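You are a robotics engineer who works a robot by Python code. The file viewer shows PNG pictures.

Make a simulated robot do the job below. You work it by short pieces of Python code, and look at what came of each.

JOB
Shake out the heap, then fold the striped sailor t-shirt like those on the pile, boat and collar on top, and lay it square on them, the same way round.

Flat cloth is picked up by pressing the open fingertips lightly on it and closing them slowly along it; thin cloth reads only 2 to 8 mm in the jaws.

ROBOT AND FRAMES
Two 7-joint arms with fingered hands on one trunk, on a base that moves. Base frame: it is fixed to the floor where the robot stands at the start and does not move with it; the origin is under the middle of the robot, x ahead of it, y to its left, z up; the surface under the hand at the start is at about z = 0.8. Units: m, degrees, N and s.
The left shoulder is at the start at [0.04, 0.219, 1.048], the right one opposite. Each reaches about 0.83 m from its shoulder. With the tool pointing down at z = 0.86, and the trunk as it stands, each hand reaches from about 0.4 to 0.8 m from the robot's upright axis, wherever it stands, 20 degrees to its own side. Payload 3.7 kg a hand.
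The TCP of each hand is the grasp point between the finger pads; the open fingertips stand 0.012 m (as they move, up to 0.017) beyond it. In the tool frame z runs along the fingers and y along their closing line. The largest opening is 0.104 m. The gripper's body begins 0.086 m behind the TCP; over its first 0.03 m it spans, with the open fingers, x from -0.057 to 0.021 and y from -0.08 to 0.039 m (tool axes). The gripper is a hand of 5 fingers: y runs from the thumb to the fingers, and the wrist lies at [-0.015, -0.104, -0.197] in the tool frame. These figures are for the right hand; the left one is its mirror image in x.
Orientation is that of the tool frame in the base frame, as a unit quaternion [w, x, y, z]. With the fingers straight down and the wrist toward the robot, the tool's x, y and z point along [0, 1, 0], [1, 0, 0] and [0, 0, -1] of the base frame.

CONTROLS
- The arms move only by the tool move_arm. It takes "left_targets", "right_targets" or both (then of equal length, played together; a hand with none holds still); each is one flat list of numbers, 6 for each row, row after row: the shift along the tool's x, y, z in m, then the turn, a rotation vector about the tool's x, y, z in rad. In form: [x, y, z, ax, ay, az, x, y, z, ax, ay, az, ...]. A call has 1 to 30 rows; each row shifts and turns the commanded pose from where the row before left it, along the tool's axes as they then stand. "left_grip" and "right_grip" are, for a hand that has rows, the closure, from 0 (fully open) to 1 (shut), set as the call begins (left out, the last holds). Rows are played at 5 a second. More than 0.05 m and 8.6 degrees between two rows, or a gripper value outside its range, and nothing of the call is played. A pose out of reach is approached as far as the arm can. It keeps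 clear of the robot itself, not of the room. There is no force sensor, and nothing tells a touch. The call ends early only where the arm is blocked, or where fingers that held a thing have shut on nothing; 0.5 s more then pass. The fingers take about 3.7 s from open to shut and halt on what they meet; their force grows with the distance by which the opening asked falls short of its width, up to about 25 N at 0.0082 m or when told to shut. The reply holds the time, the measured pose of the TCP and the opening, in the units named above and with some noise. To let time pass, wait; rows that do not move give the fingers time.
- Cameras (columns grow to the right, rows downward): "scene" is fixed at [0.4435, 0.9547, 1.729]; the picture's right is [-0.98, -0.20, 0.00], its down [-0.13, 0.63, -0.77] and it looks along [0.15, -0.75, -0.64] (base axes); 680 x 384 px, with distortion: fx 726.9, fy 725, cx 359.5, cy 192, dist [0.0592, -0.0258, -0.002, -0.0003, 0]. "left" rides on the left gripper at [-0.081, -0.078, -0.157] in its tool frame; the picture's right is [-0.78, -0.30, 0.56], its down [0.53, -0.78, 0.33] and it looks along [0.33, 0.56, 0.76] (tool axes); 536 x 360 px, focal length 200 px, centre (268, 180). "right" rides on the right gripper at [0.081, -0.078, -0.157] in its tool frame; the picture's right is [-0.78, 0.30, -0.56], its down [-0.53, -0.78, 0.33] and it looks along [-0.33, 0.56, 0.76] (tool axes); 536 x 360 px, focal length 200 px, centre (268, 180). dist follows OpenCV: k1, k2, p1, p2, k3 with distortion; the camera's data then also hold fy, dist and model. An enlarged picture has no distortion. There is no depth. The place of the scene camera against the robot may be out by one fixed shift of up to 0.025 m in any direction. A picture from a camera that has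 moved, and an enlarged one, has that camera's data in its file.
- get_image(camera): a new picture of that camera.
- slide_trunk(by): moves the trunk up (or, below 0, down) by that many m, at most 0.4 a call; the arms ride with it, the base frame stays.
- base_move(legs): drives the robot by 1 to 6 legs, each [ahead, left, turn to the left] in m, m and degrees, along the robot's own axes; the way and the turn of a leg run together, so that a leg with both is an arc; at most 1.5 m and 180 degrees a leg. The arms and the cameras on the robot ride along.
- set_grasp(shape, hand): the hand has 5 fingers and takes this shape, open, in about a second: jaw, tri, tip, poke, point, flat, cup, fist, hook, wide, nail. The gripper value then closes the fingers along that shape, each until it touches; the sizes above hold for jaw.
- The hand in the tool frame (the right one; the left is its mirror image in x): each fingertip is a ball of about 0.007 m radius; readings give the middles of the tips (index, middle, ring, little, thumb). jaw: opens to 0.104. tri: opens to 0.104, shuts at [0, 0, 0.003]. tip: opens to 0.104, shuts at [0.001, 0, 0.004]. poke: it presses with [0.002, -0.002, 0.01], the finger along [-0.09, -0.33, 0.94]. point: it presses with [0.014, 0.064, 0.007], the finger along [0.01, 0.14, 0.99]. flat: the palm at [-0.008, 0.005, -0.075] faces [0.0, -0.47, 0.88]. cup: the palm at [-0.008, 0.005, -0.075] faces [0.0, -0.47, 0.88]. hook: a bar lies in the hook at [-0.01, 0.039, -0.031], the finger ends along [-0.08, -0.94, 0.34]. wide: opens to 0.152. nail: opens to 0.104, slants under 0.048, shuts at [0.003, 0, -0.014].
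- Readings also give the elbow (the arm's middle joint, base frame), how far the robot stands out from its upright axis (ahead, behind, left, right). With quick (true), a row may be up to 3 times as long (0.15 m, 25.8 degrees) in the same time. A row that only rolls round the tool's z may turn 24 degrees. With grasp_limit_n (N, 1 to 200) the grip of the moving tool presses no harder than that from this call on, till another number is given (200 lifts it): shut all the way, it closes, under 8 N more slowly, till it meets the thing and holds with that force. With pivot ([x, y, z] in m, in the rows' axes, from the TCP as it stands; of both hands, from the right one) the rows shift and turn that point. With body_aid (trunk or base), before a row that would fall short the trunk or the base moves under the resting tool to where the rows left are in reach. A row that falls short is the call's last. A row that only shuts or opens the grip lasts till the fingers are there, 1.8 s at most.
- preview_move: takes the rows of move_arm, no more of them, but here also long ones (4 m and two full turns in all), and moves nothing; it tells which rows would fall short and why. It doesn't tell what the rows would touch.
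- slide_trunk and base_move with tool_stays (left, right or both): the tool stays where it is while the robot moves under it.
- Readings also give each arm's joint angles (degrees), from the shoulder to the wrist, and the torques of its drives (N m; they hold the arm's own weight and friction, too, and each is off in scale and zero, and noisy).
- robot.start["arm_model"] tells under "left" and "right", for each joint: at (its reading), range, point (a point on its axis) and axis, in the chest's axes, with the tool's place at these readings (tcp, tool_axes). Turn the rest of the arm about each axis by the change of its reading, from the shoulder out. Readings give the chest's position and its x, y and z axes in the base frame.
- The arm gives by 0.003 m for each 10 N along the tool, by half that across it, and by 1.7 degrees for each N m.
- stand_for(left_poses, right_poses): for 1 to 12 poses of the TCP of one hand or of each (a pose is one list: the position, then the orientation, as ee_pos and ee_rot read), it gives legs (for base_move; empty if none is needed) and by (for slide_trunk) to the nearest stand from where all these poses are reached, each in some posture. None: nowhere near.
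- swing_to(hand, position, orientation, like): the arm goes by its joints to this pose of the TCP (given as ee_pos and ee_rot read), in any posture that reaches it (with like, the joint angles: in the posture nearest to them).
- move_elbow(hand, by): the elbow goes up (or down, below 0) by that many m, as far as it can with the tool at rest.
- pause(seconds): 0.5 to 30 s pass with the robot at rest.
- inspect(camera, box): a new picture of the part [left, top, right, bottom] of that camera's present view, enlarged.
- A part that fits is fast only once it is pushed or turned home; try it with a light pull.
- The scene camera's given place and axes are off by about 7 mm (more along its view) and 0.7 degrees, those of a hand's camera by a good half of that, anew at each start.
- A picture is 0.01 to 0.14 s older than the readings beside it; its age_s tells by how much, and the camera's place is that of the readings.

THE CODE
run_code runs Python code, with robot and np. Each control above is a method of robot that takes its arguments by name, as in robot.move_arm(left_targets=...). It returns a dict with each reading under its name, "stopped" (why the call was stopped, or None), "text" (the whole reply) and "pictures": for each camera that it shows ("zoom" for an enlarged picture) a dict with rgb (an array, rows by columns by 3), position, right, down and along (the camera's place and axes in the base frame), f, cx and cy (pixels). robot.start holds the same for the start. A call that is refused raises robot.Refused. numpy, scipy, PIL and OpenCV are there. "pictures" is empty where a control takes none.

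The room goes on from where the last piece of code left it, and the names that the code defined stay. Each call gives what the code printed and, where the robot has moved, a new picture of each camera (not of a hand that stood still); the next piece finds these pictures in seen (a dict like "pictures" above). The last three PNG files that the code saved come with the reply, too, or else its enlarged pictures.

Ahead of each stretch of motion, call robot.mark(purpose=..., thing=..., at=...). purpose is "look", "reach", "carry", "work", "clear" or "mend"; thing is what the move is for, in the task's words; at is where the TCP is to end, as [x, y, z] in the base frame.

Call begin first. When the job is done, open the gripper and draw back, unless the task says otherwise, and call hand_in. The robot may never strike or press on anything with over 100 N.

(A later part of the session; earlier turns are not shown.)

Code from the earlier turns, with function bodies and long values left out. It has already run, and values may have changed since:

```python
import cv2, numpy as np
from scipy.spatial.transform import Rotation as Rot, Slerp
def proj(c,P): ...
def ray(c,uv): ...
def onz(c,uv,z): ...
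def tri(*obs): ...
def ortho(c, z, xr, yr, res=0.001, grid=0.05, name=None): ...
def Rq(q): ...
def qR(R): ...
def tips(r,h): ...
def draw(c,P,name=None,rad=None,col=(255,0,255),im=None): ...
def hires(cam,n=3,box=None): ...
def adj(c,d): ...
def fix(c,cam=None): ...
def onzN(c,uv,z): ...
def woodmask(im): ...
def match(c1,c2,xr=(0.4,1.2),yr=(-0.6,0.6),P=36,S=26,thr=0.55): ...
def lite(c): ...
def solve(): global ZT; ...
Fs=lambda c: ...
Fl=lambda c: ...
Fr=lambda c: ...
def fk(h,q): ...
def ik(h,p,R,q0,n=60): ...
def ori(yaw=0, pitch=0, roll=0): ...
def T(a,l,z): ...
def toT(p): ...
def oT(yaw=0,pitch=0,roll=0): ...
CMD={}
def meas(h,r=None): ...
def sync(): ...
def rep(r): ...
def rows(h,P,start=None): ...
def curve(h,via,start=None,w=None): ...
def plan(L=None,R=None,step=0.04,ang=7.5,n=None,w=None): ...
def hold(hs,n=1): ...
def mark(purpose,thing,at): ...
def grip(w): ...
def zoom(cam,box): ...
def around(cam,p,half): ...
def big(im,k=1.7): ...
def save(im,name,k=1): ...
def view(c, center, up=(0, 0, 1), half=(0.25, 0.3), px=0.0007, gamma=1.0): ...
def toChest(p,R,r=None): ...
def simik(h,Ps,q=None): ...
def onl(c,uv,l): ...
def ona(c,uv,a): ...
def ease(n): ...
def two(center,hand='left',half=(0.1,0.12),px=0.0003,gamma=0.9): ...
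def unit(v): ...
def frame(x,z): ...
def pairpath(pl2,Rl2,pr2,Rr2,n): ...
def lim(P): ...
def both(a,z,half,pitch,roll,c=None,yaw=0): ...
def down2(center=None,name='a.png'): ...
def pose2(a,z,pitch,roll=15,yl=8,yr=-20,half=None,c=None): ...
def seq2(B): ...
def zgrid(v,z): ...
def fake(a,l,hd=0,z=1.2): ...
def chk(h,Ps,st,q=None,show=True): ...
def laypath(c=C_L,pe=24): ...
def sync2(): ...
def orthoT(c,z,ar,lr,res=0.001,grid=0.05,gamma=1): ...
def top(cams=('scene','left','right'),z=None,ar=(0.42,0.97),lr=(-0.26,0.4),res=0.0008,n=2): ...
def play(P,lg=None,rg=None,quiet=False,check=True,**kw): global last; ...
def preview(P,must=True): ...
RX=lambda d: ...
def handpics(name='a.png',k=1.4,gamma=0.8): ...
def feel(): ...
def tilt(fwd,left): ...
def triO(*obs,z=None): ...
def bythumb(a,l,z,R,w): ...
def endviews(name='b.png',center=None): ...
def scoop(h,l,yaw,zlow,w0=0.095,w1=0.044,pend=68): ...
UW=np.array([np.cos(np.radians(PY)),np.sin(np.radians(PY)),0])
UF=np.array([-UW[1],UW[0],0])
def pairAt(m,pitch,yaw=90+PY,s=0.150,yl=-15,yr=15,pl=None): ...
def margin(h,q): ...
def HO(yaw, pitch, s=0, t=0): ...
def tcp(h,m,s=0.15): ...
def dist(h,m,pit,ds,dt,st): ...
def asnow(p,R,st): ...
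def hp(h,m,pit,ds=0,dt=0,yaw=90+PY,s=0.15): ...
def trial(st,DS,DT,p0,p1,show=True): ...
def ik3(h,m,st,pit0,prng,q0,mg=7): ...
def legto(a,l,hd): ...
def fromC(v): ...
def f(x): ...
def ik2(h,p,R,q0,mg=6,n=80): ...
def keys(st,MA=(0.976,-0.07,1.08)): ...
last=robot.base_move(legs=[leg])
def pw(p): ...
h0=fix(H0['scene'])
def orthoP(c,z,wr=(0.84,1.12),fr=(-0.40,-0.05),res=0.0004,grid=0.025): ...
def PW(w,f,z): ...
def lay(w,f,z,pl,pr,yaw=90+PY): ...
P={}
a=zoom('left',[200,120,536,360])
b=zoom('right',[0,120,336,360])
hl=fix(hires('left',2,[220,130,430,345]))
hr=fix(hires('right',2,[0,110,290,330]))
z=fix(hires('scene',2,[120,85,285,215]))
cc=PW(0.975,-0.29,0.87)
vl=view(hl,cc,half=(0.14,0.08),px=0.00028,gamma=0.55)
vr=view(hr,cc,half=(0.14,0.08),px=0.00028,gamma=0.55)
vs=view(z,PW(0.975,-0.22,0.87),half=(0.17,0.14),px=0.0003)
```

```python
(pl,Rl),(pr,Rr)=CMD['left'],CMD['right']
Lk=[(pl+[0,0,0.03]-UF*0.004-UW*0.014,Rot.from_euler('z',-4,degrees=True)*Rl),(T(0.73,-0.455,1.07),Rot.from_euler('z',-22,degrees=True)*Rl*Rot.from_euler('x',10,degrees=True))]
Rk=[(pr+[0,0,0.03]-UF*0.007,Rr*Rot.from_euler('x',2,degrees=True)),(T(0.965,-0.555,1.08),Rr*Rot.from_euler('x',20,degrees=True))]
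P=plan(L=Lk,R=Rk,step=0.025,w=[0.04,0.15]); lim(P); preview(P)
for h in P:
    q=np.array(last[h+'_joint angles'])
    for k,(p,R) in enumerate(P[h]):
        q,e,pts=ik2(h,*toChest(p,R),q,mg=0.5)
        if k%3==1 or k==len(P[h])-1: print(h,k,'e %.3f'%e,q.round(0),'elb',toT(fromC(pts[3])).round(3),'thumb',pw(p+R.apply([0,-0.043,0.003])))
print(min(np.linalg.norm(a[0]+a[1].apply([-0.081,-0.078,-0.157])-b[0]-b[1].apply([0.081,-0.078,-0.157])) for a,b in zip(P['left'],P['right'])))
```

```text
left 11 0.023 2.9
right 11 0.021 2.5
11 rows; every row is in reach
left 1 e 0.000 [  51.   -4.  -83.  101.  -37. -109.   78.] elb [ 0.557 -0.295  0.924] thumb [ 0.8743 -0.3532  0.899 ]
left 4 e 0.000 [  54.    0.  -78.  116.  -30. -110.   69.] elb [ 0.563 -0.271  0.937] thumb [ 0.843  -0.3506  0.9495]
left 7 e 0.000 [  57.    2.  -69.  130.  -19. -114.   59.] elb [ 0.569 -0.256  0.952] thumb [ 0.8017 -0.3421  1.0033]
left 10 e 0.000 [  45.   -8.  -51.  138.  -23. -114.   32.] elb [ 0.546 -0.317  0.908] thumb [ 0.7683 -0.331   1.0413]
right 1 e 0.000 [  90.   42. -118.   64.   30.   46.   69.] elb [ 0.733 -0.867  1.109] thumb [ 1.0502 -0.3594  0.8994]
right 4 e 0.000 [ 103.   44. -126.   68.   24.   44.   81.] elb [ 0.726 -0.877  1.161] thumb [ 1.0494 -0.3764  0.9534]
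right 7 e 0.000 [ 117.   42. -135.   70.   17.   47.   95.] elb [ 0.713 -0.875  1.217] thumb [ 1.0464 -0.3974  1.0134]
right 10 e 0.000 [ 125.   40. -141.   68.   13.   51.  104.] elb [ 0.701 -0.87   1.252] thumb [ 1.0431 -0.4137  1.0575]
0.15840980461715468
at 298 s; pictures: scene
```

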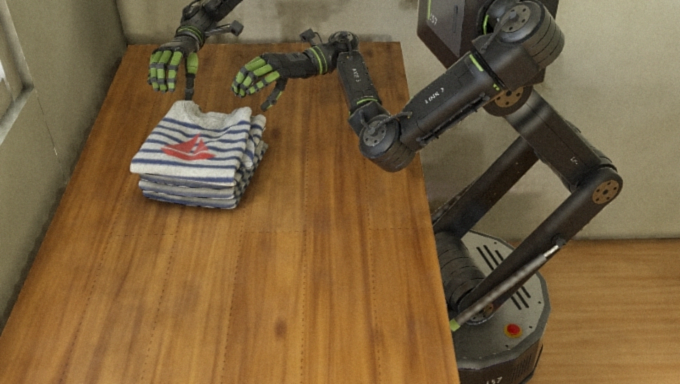

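```python
Lk[1]=(T(0.765,-0.44,1.075),Lk[1][1]); Rk[1]=(T(0.975,-0.53,1.08),Rk[1][1])
P=plan(L=Lk,R=Rk,step=0.025,w=[0.04,0.15]); preview(P)
mark('clear','folded t-shirt on the pile',(P['left'][-1][0]+P['right'][-1][0])/2)
play(P,lg=0.0,rg=0.0)
z2=fix(hires('scene',2,[120,85,285,215]))
vs2=view(z2,PW(0.975,-0.22,0.87),half=(0.17,0.14),px=0.0003); save(np.hstack([vs['rgb'],vs2['rgb']])[::3,::3],'b.png',2)
hl2=fix(hires('left',2,[200,150,536,360])); hr2=fix(hires('right',2,[0,150,336,360]))
save(np.hstack([orthoP(hl2,0.885,res=0.0005),orthoP(hr2,0.885,res=0.0005)]),'c.png')
```

```text
10 rows; every row is in reach
t 300.5 stopped None base [0.4538, -0.4545, 30.5] chest [0.4567, -0.4554, 1.1224]
  left T [ 0.7633 -0.4403  1.0754] err [-0.0017 -0.0003  0.0004] ang 0.4 w 0.1029 q [59.5, 5.5, -55.7, 133.1, -4.9, -112.3, 52.0] elb [ 0.57 -0.23  0.97]
  right T [ 0.9735 -0.5299  1.081 ] err [-0.0015  0.0001  0.001 ] ang 0.3 w 0.0977 q [116.7, 40.6, -124.9, 65.0, -2.6, 49.8, 113.4] elb [ 0.71 -0.87  1.22]
at 301 s; pictures: scene, right, left, b.png, c.png
```

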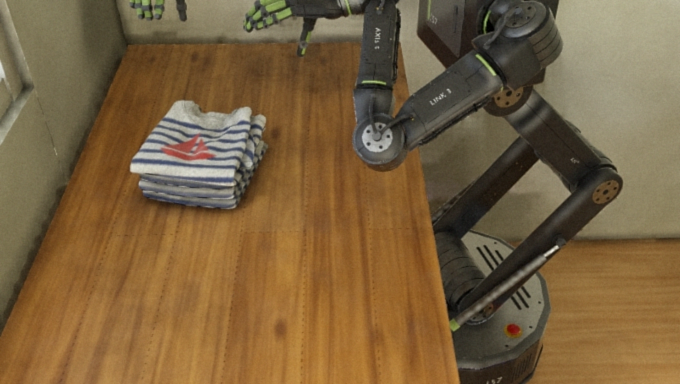

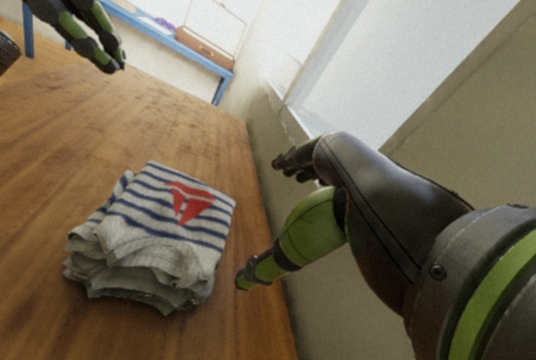

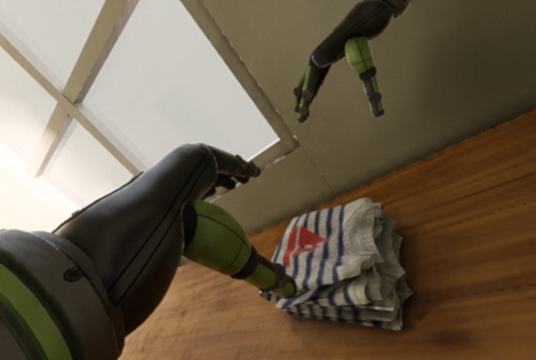

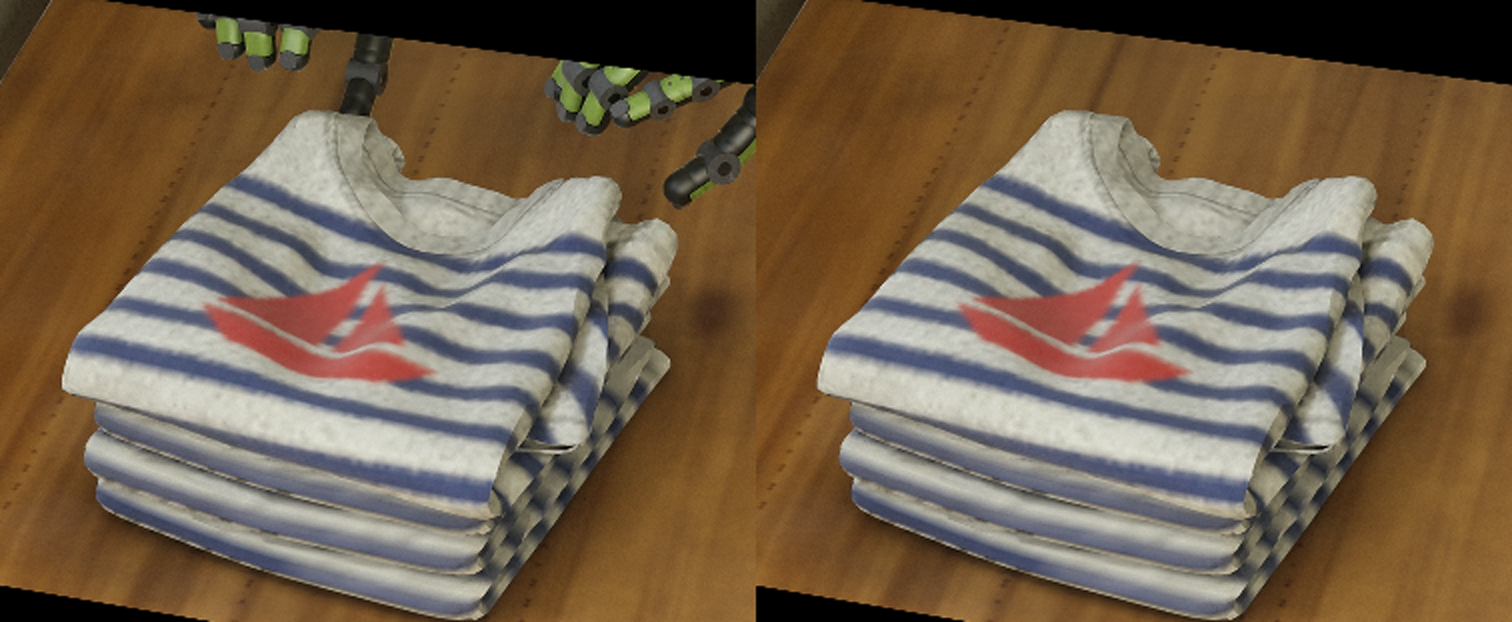

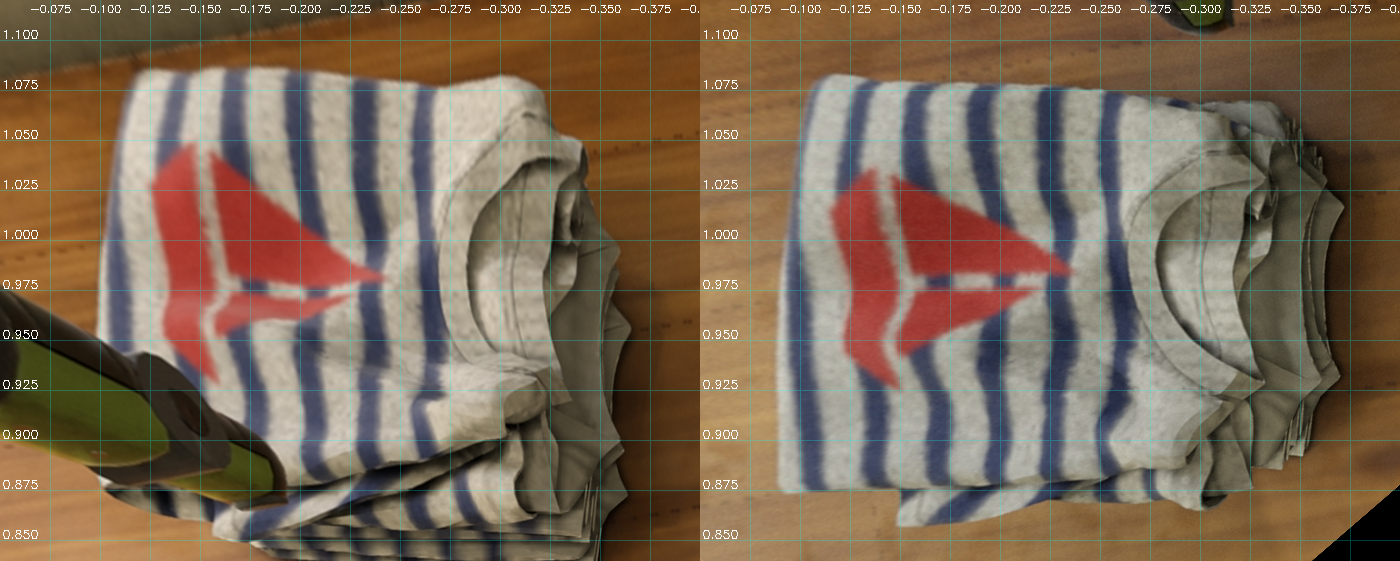

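```python
last=robot.pause(seconds=2)
z3=fix(hires('scene',2,[120,85,285,215]))
c0=PW(0.975,-0.22,0.85)
save(np.hstack([view(h0,c0,half=(0.19,0.15),px=0.0005)['rgb'],view(z3,c0,half=(0.19,0.15),px=0.0005)['rgb']]),'a.png')
g=lambda c:cv2.cvtColor(view(c,PW(0.975,-0.22,0.87),half=(0.15,0.10),px=0.0003)['rgb'],cv2.COLOR_RGB2GRAY)
fl=cv2.calcOpticalFlowFarneback(g(z),g(z3),None,0.5,3,41,3,7,1.5,0); print('drift mm',np.percentile(np.linalg.norm(fl,axis=2)[200:550,200:750],[50,95])*0.3, last['left_width'],last['right_width'])
```

```text
drift mm [0.0252 0.0701] 0.1029 0.0977
at 305 s; pictures: scene, a.png
```

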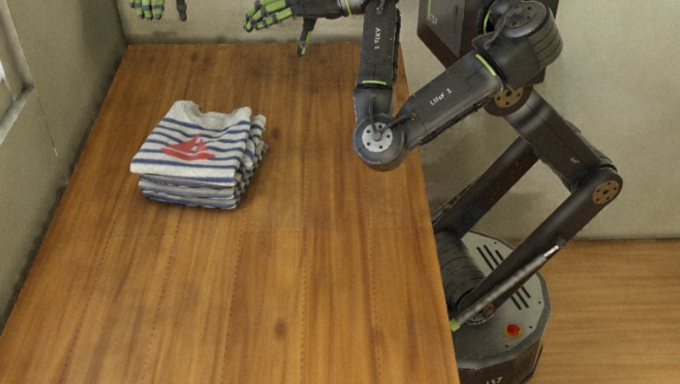

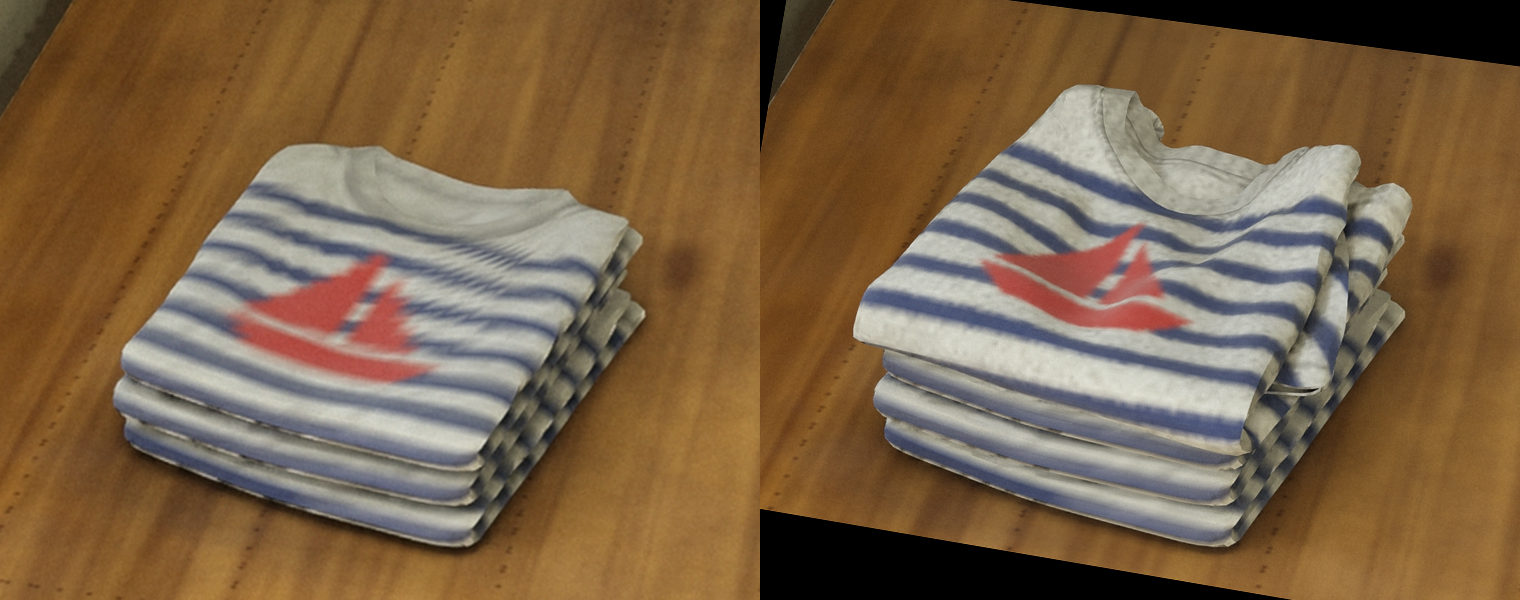

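Request:
hand_in()

```text
Handed in.
```

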